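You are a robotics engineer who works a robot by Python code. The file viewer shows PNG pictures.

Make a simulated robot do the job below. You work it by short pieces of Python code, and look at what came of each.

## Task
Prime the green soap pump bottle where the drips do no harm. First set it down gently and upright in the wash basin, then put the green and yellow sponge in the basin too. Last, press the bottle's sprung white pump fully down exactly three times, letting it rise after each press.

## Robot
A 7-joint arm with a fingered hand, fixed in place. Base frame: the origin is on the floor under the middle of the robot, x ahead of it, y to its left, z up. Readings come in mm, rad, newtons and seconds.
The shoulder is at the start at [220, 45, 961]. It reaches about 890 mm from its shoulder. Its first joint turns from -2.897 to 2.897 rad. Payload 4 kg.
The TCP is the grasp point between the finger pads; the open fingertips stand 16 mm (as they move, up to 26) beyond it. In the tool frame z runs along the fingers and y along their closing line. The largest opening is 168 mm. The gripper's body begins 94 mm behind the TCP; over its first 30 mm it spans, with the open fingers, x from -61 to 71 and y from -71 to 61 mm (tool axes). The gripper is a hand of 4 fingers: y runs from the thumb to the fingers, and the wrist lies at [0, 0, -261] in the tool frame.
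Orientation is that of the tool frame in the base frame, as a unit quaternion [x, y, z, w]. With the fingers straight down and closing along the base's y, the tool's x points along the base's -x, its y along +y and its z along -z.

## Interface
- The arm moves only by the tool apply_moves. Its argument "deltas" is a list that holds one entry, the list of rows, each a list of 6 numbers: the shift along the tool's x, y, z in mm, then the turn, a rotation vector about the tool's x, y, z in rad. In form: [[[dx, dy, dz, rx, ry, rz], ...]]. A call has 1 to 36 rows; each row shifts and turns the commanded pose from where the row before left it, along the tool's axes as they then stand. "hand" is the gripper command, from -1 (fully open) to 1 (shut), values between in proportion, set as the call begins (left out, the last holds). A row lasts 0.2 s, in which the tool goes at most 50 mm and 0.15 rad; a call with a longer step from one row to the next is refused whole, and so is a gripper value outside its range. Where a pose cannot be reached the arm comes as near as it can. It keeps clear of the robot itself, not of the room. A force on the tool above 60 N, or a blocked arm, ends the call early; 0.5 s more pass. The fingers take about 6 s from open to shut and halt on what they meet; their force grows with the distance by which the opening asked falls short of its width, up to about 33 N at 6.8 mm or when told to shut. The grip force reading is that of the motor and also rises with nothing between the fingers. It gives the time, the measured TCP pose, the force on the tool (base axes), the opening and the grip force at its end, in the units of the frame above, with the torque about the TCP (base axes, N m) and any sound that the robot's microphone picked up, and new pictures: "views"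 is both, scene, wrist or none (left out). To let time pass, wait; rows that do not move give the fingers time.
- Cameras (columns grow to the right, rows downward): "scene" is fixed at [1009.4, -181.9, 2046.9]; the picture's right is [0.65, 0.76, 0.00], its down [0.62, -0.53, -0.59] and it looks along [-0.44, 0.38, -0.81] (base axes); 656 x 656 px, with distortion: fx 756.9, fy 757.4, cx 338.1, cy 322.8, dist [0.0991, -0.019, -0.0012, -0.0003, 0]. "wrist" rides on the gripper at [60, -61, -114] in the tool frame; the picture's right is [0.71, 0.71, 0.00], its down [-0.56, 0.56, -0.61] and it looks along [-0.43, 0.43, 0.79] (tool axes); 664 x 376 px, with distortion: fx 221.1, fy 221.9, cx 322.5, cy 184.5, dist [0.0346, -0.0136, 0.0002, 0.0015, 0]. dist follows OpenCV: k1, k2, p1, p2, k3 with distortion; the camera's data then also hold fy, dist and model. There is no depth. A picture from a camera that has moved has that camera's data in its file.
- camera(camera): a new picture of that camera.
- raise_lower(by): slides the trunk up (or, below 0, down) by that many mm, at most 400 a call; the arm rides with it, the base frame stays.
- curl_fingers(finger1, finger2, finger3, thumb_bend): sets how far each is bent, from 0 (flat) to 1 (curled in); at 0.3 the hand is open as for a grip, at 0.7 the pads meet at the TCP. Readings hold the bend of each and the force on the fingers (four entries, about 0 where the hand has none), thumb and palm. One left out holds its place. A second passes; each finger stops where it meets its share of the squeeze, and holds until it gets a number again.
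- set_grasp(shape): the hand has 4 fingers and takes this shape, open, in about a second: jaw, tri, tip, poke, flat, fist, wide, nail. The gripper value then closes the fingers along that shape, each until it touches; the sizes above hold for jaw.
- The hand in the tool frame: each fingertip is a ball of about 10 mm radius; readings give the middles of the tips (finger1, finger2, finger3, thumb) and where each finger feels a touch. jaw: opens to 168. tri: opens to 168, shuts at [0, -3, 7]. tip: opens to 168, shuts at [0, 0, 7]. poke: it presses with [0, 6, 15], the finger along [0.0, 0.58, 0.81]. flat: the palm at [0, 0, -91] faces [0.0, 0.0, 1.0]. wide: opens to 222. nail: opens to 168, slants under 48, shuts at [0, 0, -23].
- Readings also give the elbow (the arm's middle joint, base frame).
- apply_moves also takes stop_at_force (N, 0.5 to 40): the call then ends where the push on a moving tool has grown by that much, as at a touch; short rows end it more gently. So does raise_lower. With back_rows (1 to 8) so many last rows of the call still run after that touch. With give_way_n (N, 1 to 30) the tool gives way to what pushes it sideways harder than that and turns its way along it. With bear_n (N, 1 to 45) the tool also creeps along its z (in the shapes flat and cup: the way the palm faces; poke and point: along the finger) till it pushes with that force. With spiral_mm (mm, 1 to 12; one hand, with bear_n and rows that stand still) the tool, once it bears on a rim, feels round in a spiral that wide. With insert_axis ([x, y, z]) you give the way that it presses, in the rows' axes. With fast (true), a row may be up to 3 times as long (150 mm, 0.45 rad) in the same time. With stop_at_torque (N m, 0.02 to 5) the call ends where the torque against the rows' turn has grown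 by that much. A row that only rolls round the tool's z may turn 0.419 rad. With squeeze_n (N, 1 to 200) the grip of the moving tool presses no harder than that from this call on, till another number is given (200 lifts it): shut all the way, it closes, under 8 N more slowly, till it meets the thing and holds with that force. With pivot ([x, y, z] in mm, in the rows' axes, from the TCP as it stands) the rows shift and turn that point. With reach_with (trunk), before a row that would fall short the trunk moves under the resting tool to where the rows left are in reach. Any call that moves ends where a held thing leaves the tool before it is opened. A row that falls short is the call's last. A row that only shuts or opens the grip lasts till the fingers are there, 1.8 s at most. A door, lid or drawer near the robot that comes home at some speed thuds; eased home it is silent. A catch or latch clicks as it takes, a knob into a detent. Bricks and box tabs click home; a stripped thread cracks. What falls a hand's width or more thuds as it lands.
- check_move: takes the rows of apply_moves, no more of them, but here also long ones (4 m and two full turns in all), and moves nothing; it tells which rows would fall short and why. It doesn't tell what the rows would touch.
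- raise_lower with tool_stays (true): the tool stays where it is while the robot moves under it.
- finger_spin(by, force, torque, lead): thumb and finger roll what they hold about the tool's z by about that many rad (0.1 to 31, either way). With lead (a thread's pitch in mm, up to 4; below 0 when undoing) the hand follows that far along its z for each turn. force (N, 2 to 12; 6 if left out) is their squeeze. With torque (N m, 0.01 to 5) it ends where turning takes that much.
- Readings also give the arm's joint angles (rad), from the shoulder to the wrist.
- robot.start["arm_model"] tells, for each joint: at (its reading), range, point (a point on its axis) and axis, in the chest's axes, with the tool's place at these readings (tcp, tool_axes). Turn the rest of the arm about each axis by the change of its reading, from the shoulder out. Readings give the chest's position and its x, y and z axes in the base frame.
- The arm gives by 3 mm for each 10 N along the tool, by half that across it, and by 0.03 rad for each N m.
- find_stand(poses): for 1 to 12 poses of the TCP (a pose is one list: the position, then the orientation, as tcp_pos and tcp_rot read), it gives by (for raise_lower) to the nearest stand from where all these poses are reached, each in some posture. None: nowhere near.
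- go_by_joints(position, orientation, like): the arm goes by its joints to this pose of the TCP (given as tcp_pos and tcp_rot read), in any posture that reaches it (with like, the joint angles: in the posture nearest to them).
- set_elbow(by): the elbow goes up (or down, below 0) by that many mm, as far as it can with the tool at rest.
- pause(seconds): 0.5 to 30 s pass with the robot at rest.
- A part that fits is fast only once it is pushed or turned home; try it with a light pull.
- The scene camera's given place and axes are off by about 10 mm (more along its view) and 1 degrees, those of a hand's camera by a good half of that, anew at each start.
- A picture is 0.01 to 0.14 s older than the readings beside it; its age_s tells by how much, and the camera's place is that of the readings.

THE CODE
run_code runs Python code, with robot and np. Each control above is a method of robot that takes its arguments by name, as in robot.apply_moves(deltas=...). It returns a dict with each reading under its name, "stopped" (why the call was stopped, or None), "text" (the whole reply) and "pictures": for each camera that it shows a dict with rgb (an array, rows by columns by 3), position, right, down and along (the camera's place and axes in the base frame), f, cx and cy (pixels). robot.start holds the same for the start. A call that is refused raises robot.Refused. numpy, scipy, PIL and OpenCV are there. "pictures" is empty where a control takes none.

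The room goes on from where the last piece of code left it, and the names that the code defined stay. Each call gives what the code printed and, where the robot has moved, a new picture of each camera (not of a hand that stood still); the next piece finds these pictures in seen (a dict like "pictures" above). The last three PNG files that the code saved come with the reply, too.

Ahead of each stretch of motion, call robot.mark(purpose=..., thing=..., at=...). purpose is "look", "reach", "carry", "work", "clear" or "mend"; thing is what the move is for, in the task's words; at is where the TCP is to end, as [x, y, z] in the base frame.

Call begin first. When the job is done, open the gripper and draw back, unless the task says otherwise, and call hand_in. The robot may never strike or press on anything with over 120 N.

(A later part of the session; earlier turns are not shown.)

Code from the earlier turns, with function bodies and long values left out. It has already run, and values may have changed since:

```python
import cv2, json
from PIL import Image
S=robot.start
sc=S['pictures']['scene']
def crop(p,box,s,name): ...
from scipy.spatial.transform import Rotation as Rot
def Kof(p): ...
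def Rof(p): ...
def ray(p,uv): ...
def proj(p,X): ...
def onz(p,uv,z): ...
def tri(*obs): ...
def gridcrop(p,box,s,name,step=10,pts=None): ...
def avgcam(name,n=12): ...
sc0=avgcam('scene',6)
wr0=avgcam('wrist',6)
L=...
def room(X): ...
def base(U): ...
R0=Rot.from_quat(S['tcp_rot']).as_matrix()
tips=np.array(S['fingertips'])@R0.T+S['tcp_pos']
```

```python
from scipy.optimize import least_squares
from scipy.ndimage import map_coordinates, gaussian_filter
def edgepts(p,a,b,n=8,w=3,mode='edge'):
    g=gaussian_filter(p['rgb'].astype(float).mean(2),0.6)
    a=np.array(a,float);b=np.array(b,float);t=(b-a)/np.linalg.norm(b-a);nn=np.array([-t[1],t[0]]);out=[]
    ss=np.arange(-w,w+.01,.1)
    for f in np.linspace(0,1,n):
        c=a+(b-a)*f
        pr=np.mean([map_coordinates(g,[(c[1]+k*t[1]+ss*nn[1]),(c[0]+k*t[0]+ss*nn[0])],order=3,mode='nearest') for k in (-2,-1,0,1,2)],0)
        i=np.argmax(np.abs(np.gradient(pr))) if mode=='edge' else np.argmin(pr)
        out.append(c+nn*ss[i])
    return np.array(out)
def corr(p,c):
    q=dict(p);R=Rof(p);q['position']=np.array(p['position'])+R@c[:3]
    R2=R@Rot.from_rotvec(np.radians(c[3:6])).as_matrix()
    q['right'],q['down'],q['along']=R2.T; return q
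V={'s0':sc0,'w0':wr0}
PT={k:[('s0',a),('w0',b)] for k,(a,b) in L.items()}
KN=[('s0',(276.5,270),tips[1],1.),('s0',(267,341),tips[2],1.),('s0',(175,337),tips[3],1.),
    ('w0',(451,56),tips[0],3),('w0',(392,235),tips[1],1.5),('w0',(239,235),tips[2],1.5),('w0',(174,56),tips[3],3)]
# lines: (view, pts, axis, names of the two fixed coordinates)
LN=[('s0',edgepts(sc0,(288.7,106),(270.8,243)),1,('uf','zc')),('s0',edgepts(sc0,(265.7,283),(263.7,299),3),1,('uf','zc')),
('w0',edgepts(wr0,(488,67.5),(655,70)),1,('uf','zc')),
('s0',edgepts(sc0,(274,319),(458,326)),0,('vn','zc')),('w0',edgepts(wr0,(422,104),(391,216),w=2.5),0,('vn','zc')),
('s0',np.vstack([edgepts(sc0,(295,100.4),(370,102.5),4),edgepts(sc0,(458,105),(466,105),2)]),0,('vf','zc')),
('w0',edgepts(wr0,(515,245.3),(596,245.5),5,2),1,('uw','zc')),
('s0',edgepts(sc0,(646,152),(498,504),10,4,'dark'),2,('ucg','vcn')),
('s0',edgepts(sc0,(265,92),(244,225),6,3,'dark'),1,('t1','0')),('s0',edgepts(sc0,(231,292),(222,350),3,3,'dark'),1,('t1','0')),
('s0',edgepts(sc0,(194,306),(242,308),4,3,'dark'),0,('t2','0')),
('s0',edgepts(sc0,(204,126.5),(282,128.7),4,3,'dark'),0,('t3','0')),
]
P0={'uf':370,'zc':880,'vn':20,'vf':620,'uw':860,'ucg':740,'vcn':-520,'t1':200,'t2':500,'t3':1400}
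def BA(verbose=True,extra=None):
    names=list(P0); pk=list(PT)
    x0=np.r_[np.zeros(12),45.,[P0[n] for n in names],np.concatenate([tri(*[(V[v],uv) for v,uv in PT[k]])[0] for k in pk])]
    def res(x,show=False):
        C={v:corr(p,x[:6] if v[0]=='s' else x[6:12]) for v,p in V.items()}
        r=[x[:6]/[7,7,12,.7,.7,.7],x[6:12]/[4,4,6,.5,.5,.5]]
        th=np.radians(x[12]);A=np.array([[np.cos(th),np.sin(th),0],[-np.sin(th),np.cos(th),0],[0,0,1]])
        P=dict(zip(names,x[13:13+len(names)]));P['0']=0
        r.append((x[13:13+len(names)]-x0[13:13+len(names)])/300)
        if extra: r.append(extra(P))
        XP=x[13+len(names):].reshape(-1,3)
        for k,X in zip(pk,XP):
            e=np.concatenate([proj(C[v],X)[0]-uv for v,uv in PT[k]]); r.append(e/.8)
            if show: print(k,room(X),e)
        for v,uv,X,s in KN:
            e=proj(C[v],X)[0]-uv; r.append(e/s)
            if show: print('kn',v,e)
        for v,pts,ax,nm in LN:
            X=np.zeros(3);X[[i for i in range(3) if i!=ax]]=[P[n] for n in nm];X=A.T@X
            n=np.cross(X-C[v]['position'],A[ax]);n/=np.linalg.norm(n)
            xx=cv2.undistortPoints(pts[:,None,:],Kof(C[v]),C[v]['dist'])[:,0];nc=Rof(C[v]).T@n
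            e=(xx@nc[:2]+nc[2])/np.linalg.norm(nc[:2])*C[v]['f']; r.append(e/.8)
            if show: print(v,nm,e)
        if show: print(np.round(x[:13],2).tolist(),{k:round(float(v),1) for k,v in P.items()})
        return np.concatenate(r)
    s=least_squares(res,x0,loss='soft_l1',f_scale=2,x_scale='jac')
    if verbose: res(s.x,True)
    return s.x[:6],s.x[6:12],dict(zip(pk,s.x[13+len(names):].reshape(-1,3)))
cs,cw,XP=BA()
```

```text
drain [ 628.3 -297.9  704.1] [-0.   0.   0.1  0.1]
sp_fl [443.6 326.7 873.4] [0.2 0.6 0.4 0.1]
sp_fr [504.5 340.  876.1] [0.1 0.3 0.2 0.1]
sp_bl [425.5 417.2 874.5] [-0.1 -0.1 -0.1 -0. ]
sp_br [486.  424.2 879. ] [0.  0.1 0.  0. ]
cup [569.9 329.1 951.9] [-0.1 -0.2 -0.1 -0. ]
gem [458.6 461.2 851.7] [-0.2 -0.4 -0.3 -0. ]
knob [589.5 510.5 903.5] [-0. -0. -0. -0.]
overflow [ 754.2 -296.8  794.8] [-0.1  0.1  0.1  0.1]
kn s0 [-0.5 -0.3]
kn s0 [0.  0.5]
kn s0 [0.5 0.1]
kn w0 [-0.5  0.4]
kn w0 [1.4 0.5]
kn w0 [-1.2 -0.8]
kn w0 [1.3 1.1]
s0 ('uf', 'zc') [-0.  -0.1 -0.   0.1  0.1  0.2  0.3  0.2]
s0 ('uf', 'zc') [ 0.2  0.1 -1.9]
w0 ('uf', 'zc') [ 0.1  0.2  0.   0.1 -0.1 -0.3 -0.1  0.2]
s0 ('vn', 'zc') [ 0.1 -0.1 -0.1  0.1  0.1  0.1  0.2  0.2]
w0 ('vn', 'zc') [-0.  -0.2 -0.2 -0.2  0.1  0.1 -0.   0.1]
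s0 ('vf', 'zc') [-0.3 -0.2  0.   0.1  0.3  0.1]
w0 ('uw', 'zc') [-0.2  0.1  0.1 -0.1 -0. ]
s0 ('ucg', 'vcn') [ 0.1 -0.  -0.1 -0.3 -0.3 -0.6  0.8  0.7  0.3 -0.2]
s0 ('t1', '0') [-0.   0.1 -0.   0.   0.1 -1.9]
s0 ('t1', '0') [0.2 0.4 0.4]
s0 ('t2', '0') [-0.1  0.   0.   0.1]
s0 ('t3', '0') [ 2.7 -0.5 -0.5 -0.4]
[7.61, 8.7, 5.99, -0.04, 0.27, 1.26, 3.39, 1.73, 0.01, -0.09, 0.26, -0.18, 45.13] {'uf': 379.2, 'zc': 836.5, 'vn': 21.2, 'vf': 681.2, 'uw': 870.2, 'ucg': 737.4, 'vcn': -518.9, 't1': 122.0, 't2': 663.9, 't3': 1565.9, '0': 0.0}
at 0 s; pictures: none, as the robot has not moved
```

```python
s=corr(sc0,cs); w=corr(wr0,cw)
def onroom(p,uv,ax,val):
    o,d=ray(p,uv); o=room(o); d=room(d); return o+d*(val-o[ax])/d[ax]
zc=845
for k,uv in {'bot_front':(427,304),'bot_l':(410.5,296),'bot_r':(447,294),'tb':(388.3,292.3),'tbl':(382.5,292),'tbr':(394.5,292),'chg_l':(415.5,241),'chg_r':(448,242),'cupbase':(363.5,217.5)}.items(): print(k,room(onz(s,uv,zc)))
vb=room(onz(s,(428.7,294.5),zc))[1];print(vb)
for k,uv in {'headtop':(436,240.5),'headback':(442.5,240.5),'nozzle':(417,242.5),'collarL':(427,253),'collarR':(443,253),'collarbot':(434.7,258),'shL':(412,273),'shR':(451.3,272)}.items(): print(k,onroom(s,uv,1,vb))
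vt=room(onz(s,(388.3,292.3),zc))[1]
print('tb top',onroom(s,(393,227),1,vt),onroom(s,(392,248),1,vt))
print('cab corner wall',onroom(s,(611,522),0,870))
c=onroom(s,(611,522),0,870)
print('cab front',onroom(s,(476,510),2,c[2]),onroom(s,(461,250),2,c[2]), onroom(s,(616,138),1,c[1]))
for k,uv in {'spout':(415,454),'spout top':(415,447),'aer':(424,463),'lever':(440,431),'lever2':(469,433)}.items(): print(k,onroom(s,uv,1,-297))
for k,uv in {'rimfar':(370,347),'rimnear':(370,640),'rimfront':(287,490),'rimback':(462,490),'outerfront':(270,490),'outerfar':(370,332)}.items(): print(k,room(onz(s,uv,835)))
for k,uv in {'rimfar':(380,160),'rimfront':(278,119),'rimback':(300,219),'outerfront':(278,101),'outerfar':(397,160),'back':(320,244)}.items(): print('w',k,room(onz(w,uv,835)))
for k,uv in {'floorfar':(380,400),'floorfront':(338,490),'floorback':(425,490),'floornear':(380,600)}.items(): print(k,room(onz(s,uv,705)))
print(room(np.array(S['tcp_pos'])),room(np.array([220,45,961])),room(np.array([60,0,880])))
```

```text
bot_front [706.   66.1 845. ]
bot_l [673.6  84.5 845. ]
bot_r [745.9  93.  845. ]
tb [629.5  91.7 845. ]
tbl [617.9  91.9 845. ]
tbr [641.8  93.  845. ]
chg_l [683.8 230.8 845. ]
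chg_r [751.4 231.1 845. ]
cupbase [572.4 293.  845. ]
90.0054449468497
headtop [ 708.7   90.  1004.2]
headback [ 720.4   90.  1004.7]
nozzle [674.9  90.  997.1]
collarL [695.5  90.  969.2]
collarR [724.8  90.  970.7]
collarbot [711.   90.  955.8]
shL [672.   90.  909.8]
shR [746.2  90.  917. ]
tb top [ 629.3   91.7 1034.1] [630.3  91.7 977.8]
cab corner wall [ 870.  -508.6 1211.1]
cab front [ 722.5 -504.3 1211.1] [ 720.9 -114.  1211.1] [ 723.8 -508.6 1752.2]
spout [ 675.6 -297.   922.3]
spout top [ 673.9 -297.   946.8]
aer [ 692.5 -297.   891.2]
lever [ 707.5 -297.  1004.1]
lever2 [ 751.3 -297.  1002.4]
rimfar [597.3 -34.9 835. ]
rimnear [ 613.3 -558.4  835. ]
rimfront [ 466.8 -331.5  835. ]
rimback [ 760.1 -315.5  835. ]
outerfront [ 438.3 -332.9  835. ]
outerfar [596.1   0.1 835. ]
w rimfar [567.  -37.4 835. ]
w rimfront [ 472.  -259.3  835. ]
w rimback [ 762.6 -231.1  835. ]
w outerfront [ 436.7 -255.1  835. ]
w outerfar [566.9   1.2 835. ]
w back [ 875.2 -174.5  835. ]
floorfar [621.9 -74.9 705. ]
floorfront [ 548.2 -271.1  705. ]
floorback [ 709.8 -262.2  705. ]
floornear [ 630.6 -463.6  705. ]
[ 383.5 -176.1 1153.2] [ 187.4 -123.7  961. ] [ 42.4 -42.4 880. ]
at 0 s; pictures: none, as the robot has not moved
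```

```python
from scipy.spatial.transform import Slerp
last=S
def pose(r=None):
    r=r or last; return np.array(r['tcp_pos'],float),Rot.from_quat(r['tcp_rot'])
DOWN=Rot.from_quat([0,1,0,0])
def yawR(deg): return Rot.from_euler('z',deg,degrees=True)*DOWN
def chaikin(P,rad=40):
    P=[np.array(p,float) for p in P]; out=[P[0]]
    for a,b,c in zip(P,P[1:],P[2:]):
        la,lc=np.linalg.norm(a-b),np.linalg.norm(c-b)
        p=b+(a-b)*min(rad/la,.5); q=b+(c-b)*min(rad/lc,.5)
        for t in np.linspace(0,1,12): out.append((1-t)**2*p+2*t*(1-t)*b+t*t*q)
    out.append(P[-1]); return np.array(out)
def plan(wps,R1=None,vmax=35,ramp=3,rad=40,rot_span=(0,1),start=None,wmax=.11):
    p0,Ra=start or pose(); R1=R1 if R1 is not None else Ra
    C=chaikin([p0]+list(wps),rad); sl=np.r_[0,np.cumsum(np.linalg.norm(np.diff(C,axis=0),axis=1))]
    sp=Slerp([0,1],Rot.concatenate([Ra,R1]))
    for n in range(2,200):
        i=np.arange(n)+.5; v=np.minimum(1,np.minimum(i,n-i)/ramp); f=np.r_[0,np.cumsum(v)]/v.sum()
        g=np.clip((f-rot_span[0])/(rot_span[1]-rot_span[0]),0,1)
        if np.diff(f).max()*sl[-1]<=vmax and np.diff(g).max()*(Ra.inv()*R1).magnitude()<=wmax: break
    Ps=np.array([np.interp(f*sl[-1],sl,C[:,k]) for k in range(3)]).T; Rs=sp(g)
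    return [np.r_[Rs[k].inv().apply(Ps[k+1]-Ps[k]),(Rs[k].inv()*Rs[k+1]).as_rotvec()].tolist() for k in range(n)]
def show(r):
    p,R=pose(r); print('t',r['time_s'],'stop',r['stopped'],'room',room(p),'rot',np.degrees((R*DOWN.inv()).as_rotvec()),'F',r['contact_force'],'M',r['moment'],'w',r['width'],'grip',r['finger_force'])
    print('   tips',r['fingertips'],'ff',r['finger forces'],'bend',r['bend'],'q',r['joint angles'],'elbow',room(np.array(r['elbow'])))
    for k in r:
        if k not in S: print('   ',k,r[k])
def do(rows,**kw):
    global last
    last=robot.apply_moves(deltas=[rows],**kw); show(last); return last
rows=plan([base([600,60,1125]),base([709,90,1075]),base([709,90,975])],yawR(0))
print(len(rows)); print(robot.check_move(deltas=[rows])['text'])
print(robot.find_stand(poses=[list(base(p))+list(yawR(y).as_quat()) for p,y in [([709,90,975],0),([709,90,1075],0),([615,-180,830],0),([465,377,870],0),([600,-420,725],0)]])['text'])
```

```text
19
would fall short: row 13, 14 (row 13: joint 6 at its end (1 is at the shoulder); short by 13.0 mm and 0.0 rad; another posture of the arm reaches the last pose; with reach_with the robot looks for a place from which the rows are in reach)
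fingertips at the last pose, as now bent (base frame): [[345.0, 565.0, 969.0], [438.0, 658.0, 969.0], [531.0, 565.0, 969.0], [438.0, 472.0, 969.0]]
by: None
at 0 s; pictures: scene, wrist
```

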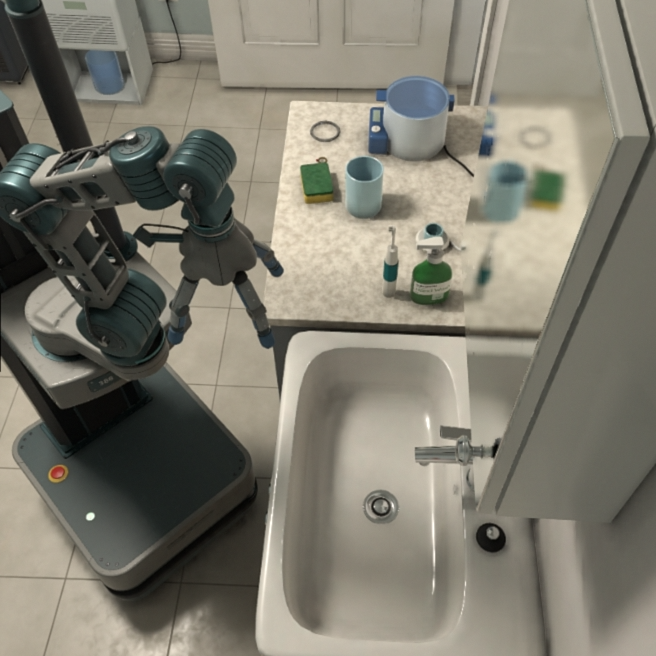

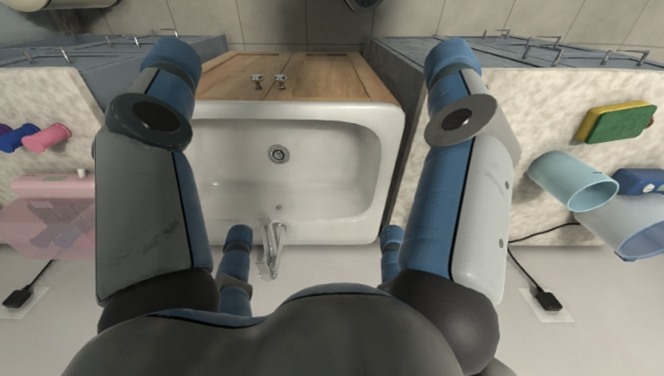

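```python
for p,y in [([709,90,975],0),([709,90,1040],0),([709,90,1075],0),([615,-180,830],0),([615,-180,1000],0),([465,377,870],0),([465,377,870],56),([465,377,870],-34),([600,-420,725],0),([600,-180,725],0)]:
    print(p,y,robot.find_stand(poses=[list(base(p))+list(yawR(y).as_quat())])['text'])
AM=S['arm_model']
def fk(q,chest=np.array(S['chest position'])):
    R=np.eye(3);t=np.zeros(3);pts=[]
    for i in range(7):
        P=np.array(AM['point'][i]);a=np.array(AM['axis'][i]);a=a/np.linalg.norm(a)
        pts.append(R@P+t+chest)
        Ri=Rot.from_rotvec(a*(q[i]-AM['at'][i])).as_matrix()
        t=t+R@(P-Ri@P);R=R@Ri
    return R@np.array(AM['tcp'])+t+chest,R@np.array(AM['tool_axes']).T,np.array(pts)
def ik(p,R,q0,dz=0):
    ch=np.array(S['chest position'])+[0,0,dz];rg=np.array(AM['range'])
    def f(q):
        a,B,_=fk(q,ch); return np.r_[a-p,300*Rot.from_matrix(B@R.as_matrix().T).as_rotvec(),2*(q-q0)]
    s_=least_squares(f,np.clip(q0,rg[:,0]+1e-3,rg[:,1]-1e-3),bounds=(rg[:,0],rg[:,1]));return s_.x,np.linalg.norm(s_.fun[:6]),room(fk(s_.x,ch)[2])
for dz in (0,60):
    q=np.array(AM['at'])
    for p in [[600,60,1100],[709,90,1060],[709,90,975],[709,90,1050],[690,0,1050],[615,-180,1000],[615,-180,830],[465,377,1000],[465,377,870],[600,-420,900],[600,-420,725]]:
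        q,e,pts=ik(base(p),DOWN,q,dz); print(dz,p,np.round(q,2).tolist(),round(e,1),pts[1],pts[3],pts[5])
```

```text
[709, 90, 975] 0 by: None
[709, 90, 1040] 0 by: None
[709, 90, 1075] 0 by: None
[615, -180, 830] 0 by: 0.0
[615, -180, 1000] 0 by: 0.0
[465, 377, 870] 0 by: 0.0
[465, 377, 870] 56 by: 0.0
[465, 377, 870] -34 by: 0.0
[600, -420, 725] 0 by: 0.0
[600, -180, 725] 0 by: 0.0
0 [600, 60, 1100] [-0.8, -0.24, 0.37, 1.01, 0.0, 1.76, -0.54] 0.1 [209.  -40.  961.4] [ 333.7   -8.1 1272.5] [ 599.9   60.  1360.8]
0 [709, 90, 1060] [-0.98, -0.0, 0.92, 0.26, -0.0, 1.9, -0.59] 24.5 [205.8 -10.1 961.4] [ 432.4   35.  1170.5] [ 679.6   84.2 1311.1]
0 [709, 90, 975] [-0.98, -0.0, 0.94, 0.52, -0.0, 1.69, -0.59] 0.1 [205.9 -10.4 961.4] [ 434.1   35.2 1167.4] [ 709.1   90.  1235.8]
0 [709, 90, 1050] [-0.98, 0.0, 0.94, 0.26, -0.0, 1.9, -0.59] 20.7 [205.8 -10.  961.4] [ 434.6   35.4 1166.5] [ 684.    85.1 1302.9]
0 [690, 0, 1050] [-0.92, 0.09, 0.89, 0.32, -0.0, 1.93, -0.74] 0.0 [207.5 -20.5 961.4] [ 434.4  -10.8 1177.3] [ 690.     0.  1310.8]
0 [615, -180, 1000] [-0.99, 0.61, 0.49, 1.18, 0.0, 1.47, -1.18] 0.1 [205.4  -7.9 961.4] [ 349.   -68.2 1255.2] [ 615.1 -180.  1260.8]
0 [615, -180, 830] [-1.09, 0.73, 0.7, 1.46, 0.0, 0.98, -1.21] 0.0 [201.3   7.5 961.4] [ 379.7  -73.3 1219.4] [ 615.  -180.  1090.8]
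0 [465, 377, 1000] [-1.85, 0.38, 0.46, 1.23, 0.0, 1.45, -0.11] 0.1 [123.8 102.6 961.4] [ 240.   196.2 1259.9] [ 464.9  377.1 1260.8]
0 [465, 377, 870] [-1.9, 0.46, 0.58, 1.5, 0.0, 1.06, -0.13] 0.0 [115.8 106.7 961.4] [ 253.8  213.6 1240.3] [ 465.   377.  1130.8]
0 [600, -420, 900] [-0.53, 0.45, 0.92, 0.8, -0.0, 1.41, -1.49] 0.1 [203.7 -84.  961.4] [ 379.9 -233.4 1170.5] [ 599.9 -419.9 1160.8]
0 [600, -420, 725] [-0.58, 0.51, 1.21, 0.89, 0.0, 1.04, -1.5] 0.0 [205.4 -76.8 961.4] [ 400.1 -246.1 1100.3] [ 600.  -420.   985.8]
60 [600, 60, 1100] [-0.76, -0.29, 0.32, 1.29, 0.01, 1.52, -0.53] 0.1 [ 208.9  -46.6 1021.4] [ 322.3  -15.4 1338.4] [ 599.9   60.1 1360.8]
60 [709, 90, 1060] [-0.98, -0.01, 1.02, 0.28, -0.0, 1.84, -0.59] 3.7 [ 205.9  -10.7 1021.4] [ 443.6   36.9 1207.7] [ 704.4   89.1 1319.7]
60 [709, 90, 975] [-0.96, -0.03, 0.88, 0.84, 0.0, 1.43, -0.58] 0.1 [ 206.4  -13.2 1021.4] [ 426.4   32.  1241.3] [ 709.1   90.1 1235.8]
60 [709, 90, 1050] [-0.98, -0.0, 1.03, 0.3, -0.0, 1.81, -0.59] 0.8 [ 205.9  -10.3 1021.4] [ 444.1   37.2 1206.4] [ 708.1   89.8 1310.6]
60 [690, 0, 1050] [-1.02, 0.25, 0.72, 0.85, -0.12, 1.57, -0.68] 0.1 [ 204.3   -3.4 1021.4] [ 404.2   -5.7 1274.9] [ 690.1    0.  1310.8]
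60 [615, -180, 1000] [-0.93, 0.52, 0.49, 1.4, 0.0, 1.25, -1.16] 0.0 [ 207.4  -19.3 1021.4] [ 351.5  -76.1 1315.9] [ 615.  -180.  1260.8]
60 [615, -180, 830] [-0.97, 0.57, 0.78, 1.55, 0.0, 0.81, -1.17] 0.0 [ 206.3  -12.6 1021.4] [ 400.4  -92.1 1262.7] [ 615.  -180.  1090.8]
60 [465, 377, 1000] [-1.76, 0.27, 0.47, 1.43, 0.0, 1.24, -0.08] 0.0 [ 135.8   95.2 1021.4] [ 250.2  193.2 1318.9] [ 465.   377.  1260.8]
60 [465, 377, 870] [-1.78, 0.3, 0.67, 1.59, 0.0, 0.88, -0.08] 0.0 [ 133.1   97.  1021.4] [ 278.6  219.8 1285.1] [ 465.   377.  1130.8]
60 [600, -420, 900] [-0.51, 0.42, 0.96, 0.95, 0.0, 1.23, -1.48] 0.1 [ 202.7  -87.6 1021.4] [ 383.5 -238.9 1221.7] [ 599.9 -419.9 1160.8]
60 [600, -420, 725] [-0.48, 0.38, 1.34, 0.86, 0.0, 0.94, -1.47] 0.0 [ 201.2  -92.7 1021.4] [ 405.  -259.9 1125.9] [ 600.  -420.   985.8]
at 0 s; pictures: scene, wrist
```

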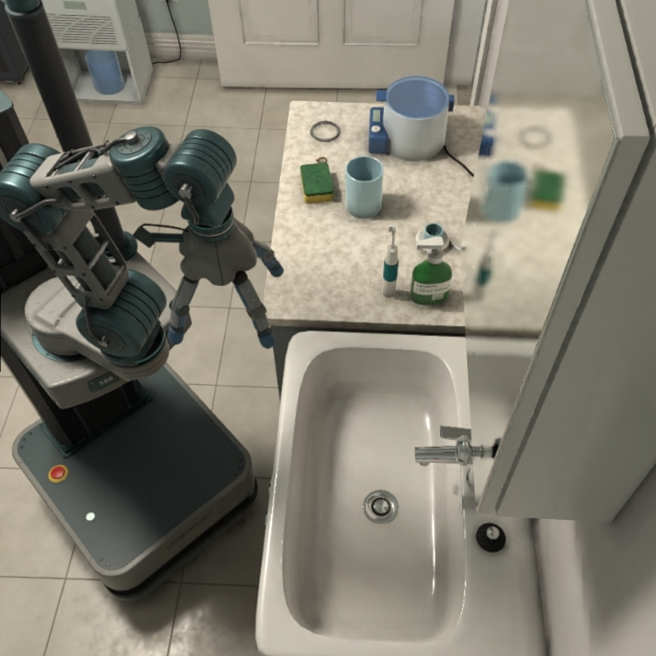

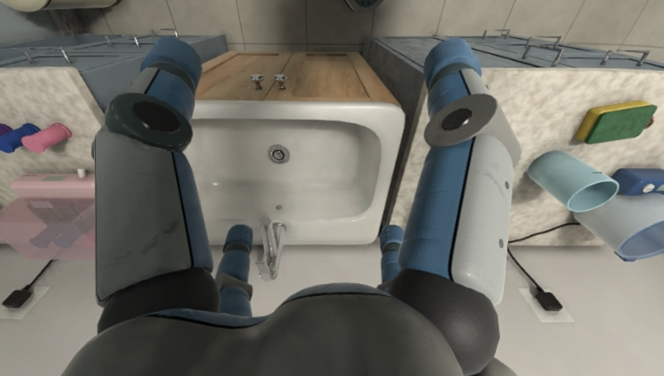

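```python
tgt=base([610,70,1095])
robot.mark(purpose='reach',thing='green soap pump bottle',at=tgt.tolist())
last=robot.raise_lower(by=60,tool_stays=True); show(last)
rows=plan([tgt],yawR(3))
print(robot.check_move(deltas=[rows])['text'])
r=do(rows,views='both')
```

```text
t 1.5 stop None room [ 382.5 -175.2 1153.2] rot [0.  0.1 0.1] F [-0.3, -0.5, -0.2] M [0.01, -0.01, -0.03] w 167.8 grip 0.1
   tips [[93.5, -0.5, 6.8], [0.5, 92.3, 6.1], [-93.3, -0.3, 7.4], [-0.2, -92.6, 6.8]] ff [0.0, 0.0, 0.0, 0.1, 0.0, 0.0] bend [0.3, 0.3, 0.3, 0.3] q [-0.271, -0.257, -0.438, 1.913, -0.002, 1.669, -1.044] elbow [ 111.8 -103.7 1350. ]
every row is in reach
fingertips at the last pose, as now bent (base frame): [[290.0, 476.0, 1089.0], [378.0, 573.0, 1089.0], [476.0, 485.0, 1089.0], [388.0, 388.0, 1089.0]]
t 4.8 stop None room [ 609.4   68.3 1097.6] rot [ 0.  -0.2  2.9] F [-0.8, -0.4, -1.0] M [0.02, -0.03, -0.01] w 167.8 grip 0.0
   tips [[93.5, -0.5, 6.8], [0.5, 92.3, 6.1], [-93.3, -0.3, 7.4], [-0.2, -92.6, 6.8]] ff [0.0, 0.0, 0.1, 0.0, 0.0, 0.1] bend [0.3, 0.3, 0.3, 0.3] q [-0.801, -0.272, 0.367, 1.23, 0.133, 1.541, -0.681] elbow [ 332.5   -0.4 1329.8]
    joints allow a turn about the tool's z of [4.363, -3.142]
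at 5 s; pictures: scene, wrist
```

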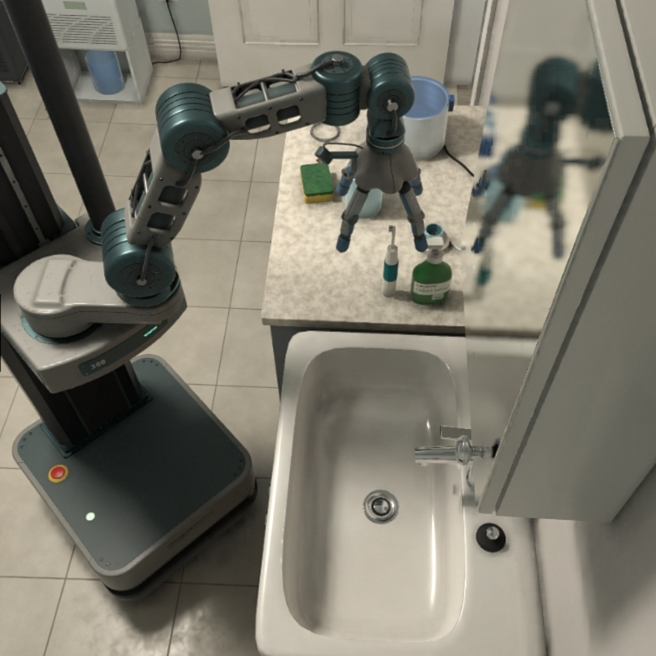

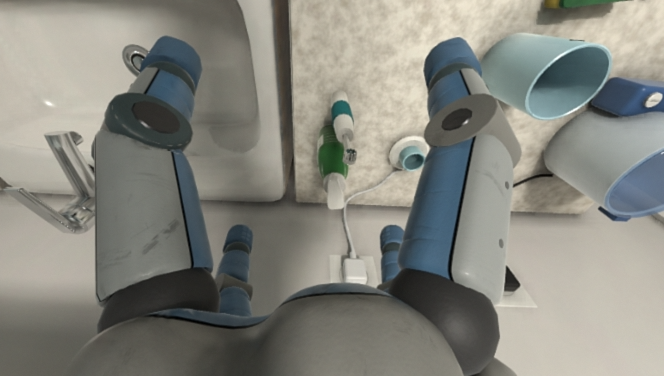

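```python
wr1=avgcam('wrist',4); sc1=avgcam('scene',4); r1=last
def tipsW(r): p,R=pose(r); return R.apply(np.array(r['fingertips']))+p
gridcrop(wr1,(290,80,440,220),8,'a.png',10)
gridcrop(wr1,(470,0,664,230),6,'b.png',10)
gridcrop(sc1,(300,130,470,310),6.5,'c.png',10,proj(corr(sc1,cs),tipsW(r1)))
```

```text
at 5 s; pictures: a.png, b.png, c.png
```

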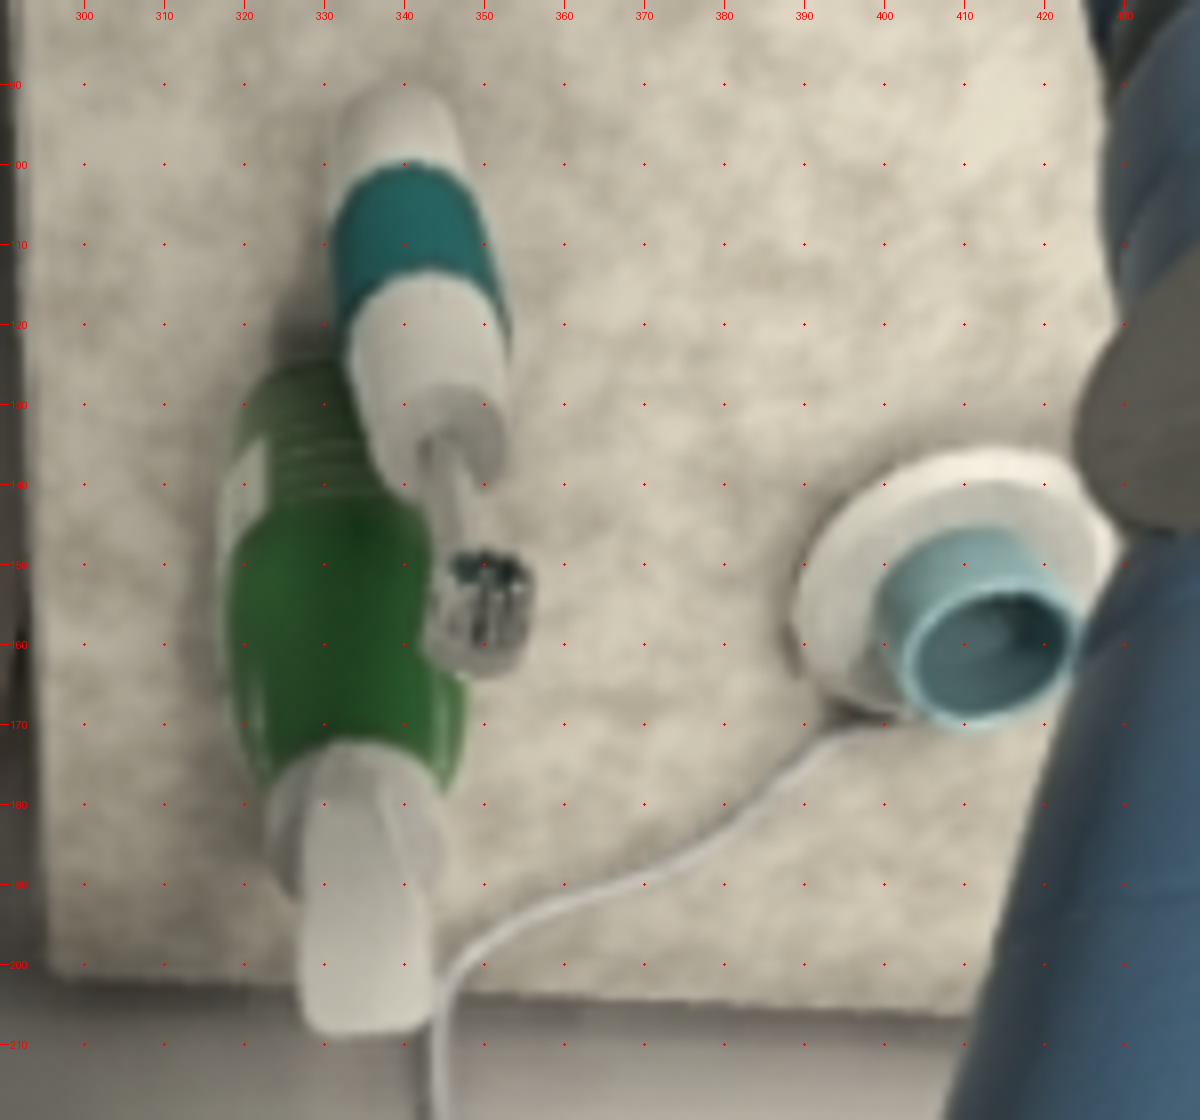

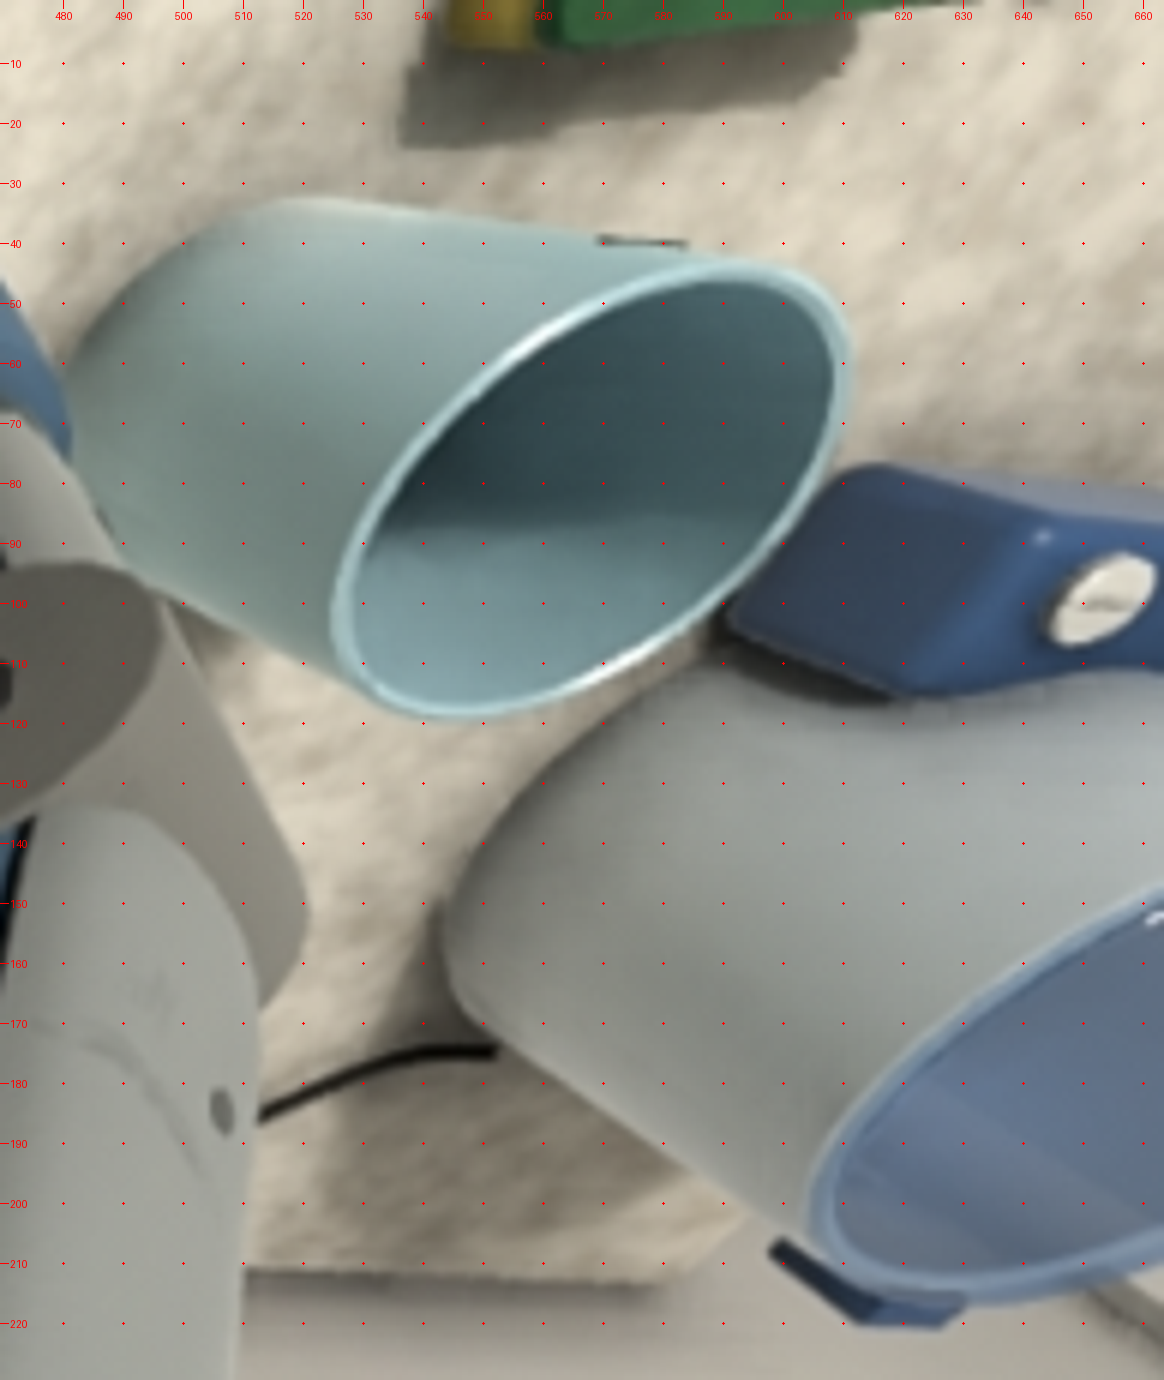

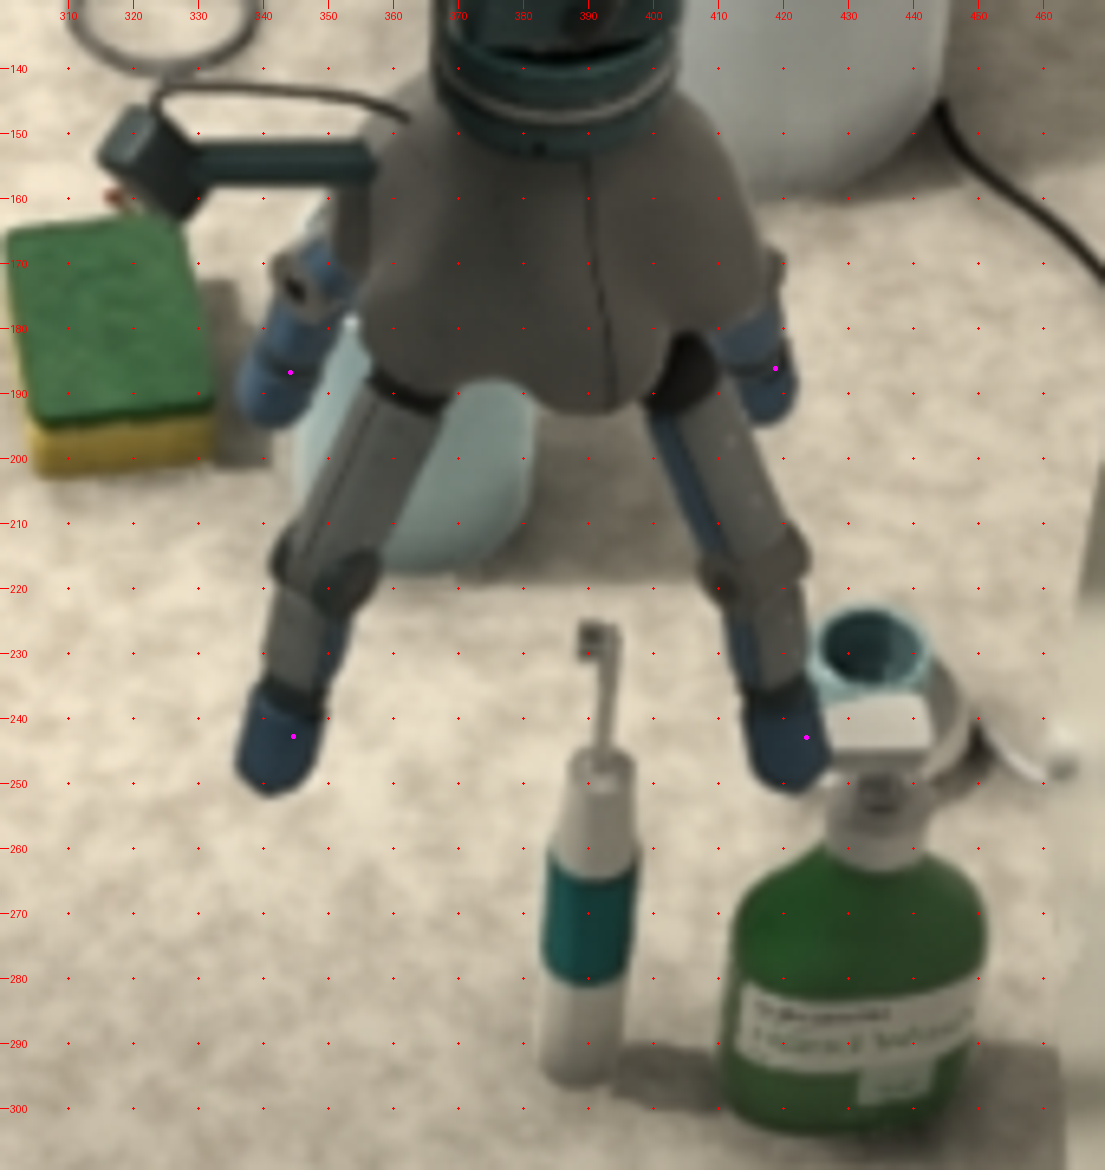

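```python
V['w1']=wr1
t1=tipsW(r1)
KN+= [('s0',(342,188.7),t1[0],1.),('s0',(416.3,188.7),t1[1],1.),('s0',(420.8,245.3),t1[2],1.),('s0',(342,245.6),t1[3],1.)]
PT['cup'].append(('w1',(569,82)));PT['knob'].append(('w1',(653.5,99.3)));PT['sp_fr'].append(('w1',(562,8)))
PT['chg']=[('s0',(433.3,229)),('w1',(413.3,161.3))]
PT['head_rn']=[('s0',(443.2,244.3)),('w1',(327.3,209))]
PT['head_rf']=[('s0',(441.3,236)),('w1',(343.5,207.7))]
PT['tbtop']=[('s0',(393,226.5)),('w1',(350,161))]
PT['tbneck']=[('s0',(392,248)),('w1',(345.3,135))]
PT['collartop']=[('s0',(435,252.5)),('w1',(334,185))]
PT['drain'].append(('w1',(139,60.5)))
LN+=[('w1',edgepts(wr1,(291.5,80),(295.5,195),6,2),0,('vn','zc')),('w1',np.vstack([edgepts(wr1,(355,203.5),(408,206.5),4,2),edgepts(wr1,(515,211),(578,213.5),4,2)]),1,('uw','zc'))]
cs,cw,XP=BA()
```

```text
drain [ 630.1 -299.3  701.3] [-0.7 -0.1 -0.6 -0.1  0.3  0.6]
sp_fl [446.5 332.4 872. ] [0.3 1.  0.5 0.1]
sp_fr [509.9 349.8 871.5] [ 1.1  0.5  0.1  0.1  0.1 -0.4]
sp_bl [428.6 424.6 872.8] [0.1 0.2 0.1 0. ]
sp_br [489.7 431.5 877.5] [0.2 0.3 0.2 0. ]
cup [573.9 335.3 951.1] [-0.2  0.   0.4 -0.1 -0.2  0.1]
gem [462.1 468.8 850.1] [-0.1 -0.2 -0.1 -0. ]
knob [595.9 519.9 901.5] [ 0.6  0.1 -0.5  0.2  0.4 -0.4]
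overflow [ 759.  -297.5  790.3] [-0.   0.1  0.1  0.1]
chg [723.  235.5 882.4] [ 0.1 -0.1 -0.1 -0.1]
head_rn [ 726.6   83.8 1004.8] [ 0. -0. -0. -0.]
head_rf [ 723.8  104.8 1004.1] [ 0. -0. -0. -0.]
tbtop [ 634.1   98.6 1033. ] [ 0.4 -0.4 -0.1 -0.2]
tbneck [635.6  98.9 974.4] [ 0.6 -0.4 -0.2 -0.4]
collartop [714.7  93.3 969.7] [-0.3  0.4  0.2  0.3]
kn s0 [-1.3  1. ]
kn s0 [-0.5  1. ]
kn s0 [1.1 0.8]
kn w0 [-0.6 -0.2]
kn w0 [ 1.5 -0. ]
kn w0 [-1.1 -0.6]
kn w0 [0.6 1.4]
kn s0 [0.3 0.1]
kn s0 [-0.2 -0.7]
kn s0 [ 0.1 -1.1]
kn s0 [ 0.9 -1.4]
s0 ('uf', 'zc') [0.1 0.1 0.2 0.3 0.3 0.4 0.5 0.5]
s0 ('uf', 'zc') [ 0.5  0.3 -1.6]
w0 ('uf', 'zc') [-0.1  0.1 -0.2 -0.1 -0.3 -0.5 -0.3 -0.1]
s0 ('vn', 'zc') [ 0.1 -0.1 -0.   0.2  0.1  0.1  0.2  0.2]
w0 ('vn', 'zc') [-0.1 -0.3 -0.4 -0.3 -0.1 -0.1 -0.3 -0.1]
s0 ('vf', 'zc') [-0.3 -0.1  0.   0.1  0.2  0.1]
w0 ('uw', 'zc') [0.1 0.5 0.6 0.4 0.5]
s0 ('ucg', 'vcn') [ 0.1 -0.  -0.1 -0.3 -0.3 -0.7  0.8  0.7  0.3 -0.2]
s0 ('t1', '0') [-0.1  0.  -0.   0.   0.1 -1.9]
s0 ('t1', '0') [0.2 0.4 0.5]
s0 ('t2', '0') [-0.1  0.   0.   0.1]
s0 ('t3', '0') [ 2.7 -0.5 -0.5 -0.4]
w1 ('vn', 'zc') [ 0.8  0.5  0.2  0.  -0.4 -0.7]
w1 ('uw', 'zc') [-0.3 -0.3 -0.   0.1  0.  -0.2 -0.1 -0.4]
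[7.54, 8.62, -8.73, -0.0, 0.39, 1.39, 3.07, 1.51, 0.07, -0.21, 0.36, 0.05, 44.95] {'uf': 380.2, 'zc': 838.6, 'vn': 22.9, 'vf': 689.1, 'uw': 870.7, 'ucg': 742.5, 'vcn': -521.1, 't1': 122.5, 't2': 667.9, 't3': 1576.2, '0': 0.0}
at 5 s; pictures: none, as the robot has not moved
```

```python
tgt=base([714.5,93,1030])
rows=plan([base([690,92,1075]),tgt],yawR(2),vmax=22,rad=25)
c=robot.check_move(deltas=[rows])['text'];print(c)
if c.startswith('every'):
    robot.mark(purpose='reach',thing='green soap pump bottle',at=tgt.tolist())
    r=do(rows,hand=-0.1,views='both')
```

```text
every row is in reach
fingertips at the last pose, as now bent (base frame): [[347.0, 569.0, 1021.0], [437.0, 665.0, 1021.0], [533.0, 576.0, 1021.0], [443.0, 479.0, 1021.0]]
t 7.3 stop None room [ 715.4   94.3 1028.3] rot [-0.1  0.   1.9] F [0.6, -0.3, 0.7] M [0.0, 0.0, -0.02] w 92.3 grip 0.1
   tips [[56.2, 0.0, 6.8], [0.3, 56.2, 7.4], [-56.1, -0.2, 6.7], [-0.3, -56.8, 6.9]] ff [0.0, 0.0, 0.1, 0.0, 0.0, 0.0] bend [0.48, 0.48, 0.48, 0.48] q [-0.979, -0.007, 1.077, 0.278, -0.005, 1.787, -0.613] elbow [ 448.2   38.  1194.8]
    joints allow a turn about the tool's z of [3.491, -2.269]
at 7 s; pictures: scene, wrist
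```

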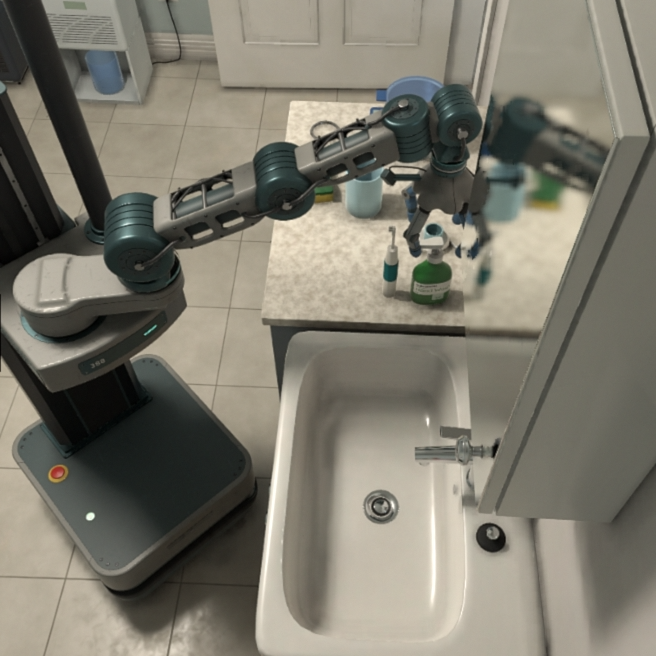

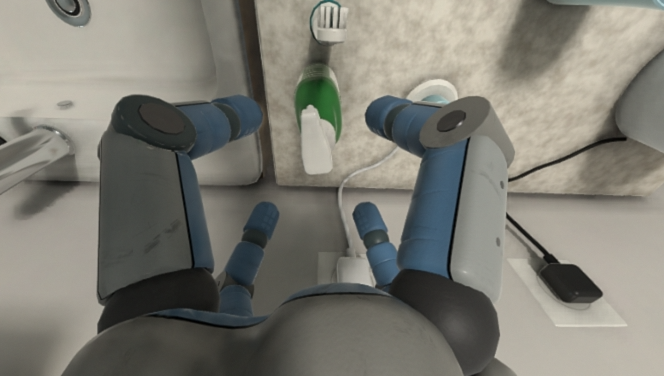

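```python
wr2=avgcam('wrist',4); sc2=avgcam('scene',4); r2=last
gridcrop(wr2,(250,0,400,200),6.5,'a.png',10,proj(corr(wr2,cw),np.array([XP[k] for k in ('head_rn','head_rf','tbtop','collartop')])))
gridcrop(sc2,(360,140,510,310),7,'b.png',10,proj(corr(sc2,cs),tipsW(r2)))
gridcrop(wr2,(0,0,664,376),2.4,'c.png',20,proj(corr(wr2,cw),np.vstack([tipsW(r2),XP['drain'],XP['overflow']])))
print(r2['trunk travel left (down, up)'])
```

```text
[-584.0, 6.0]
at 7 s; pictures: a.png, b.png, c.png
```

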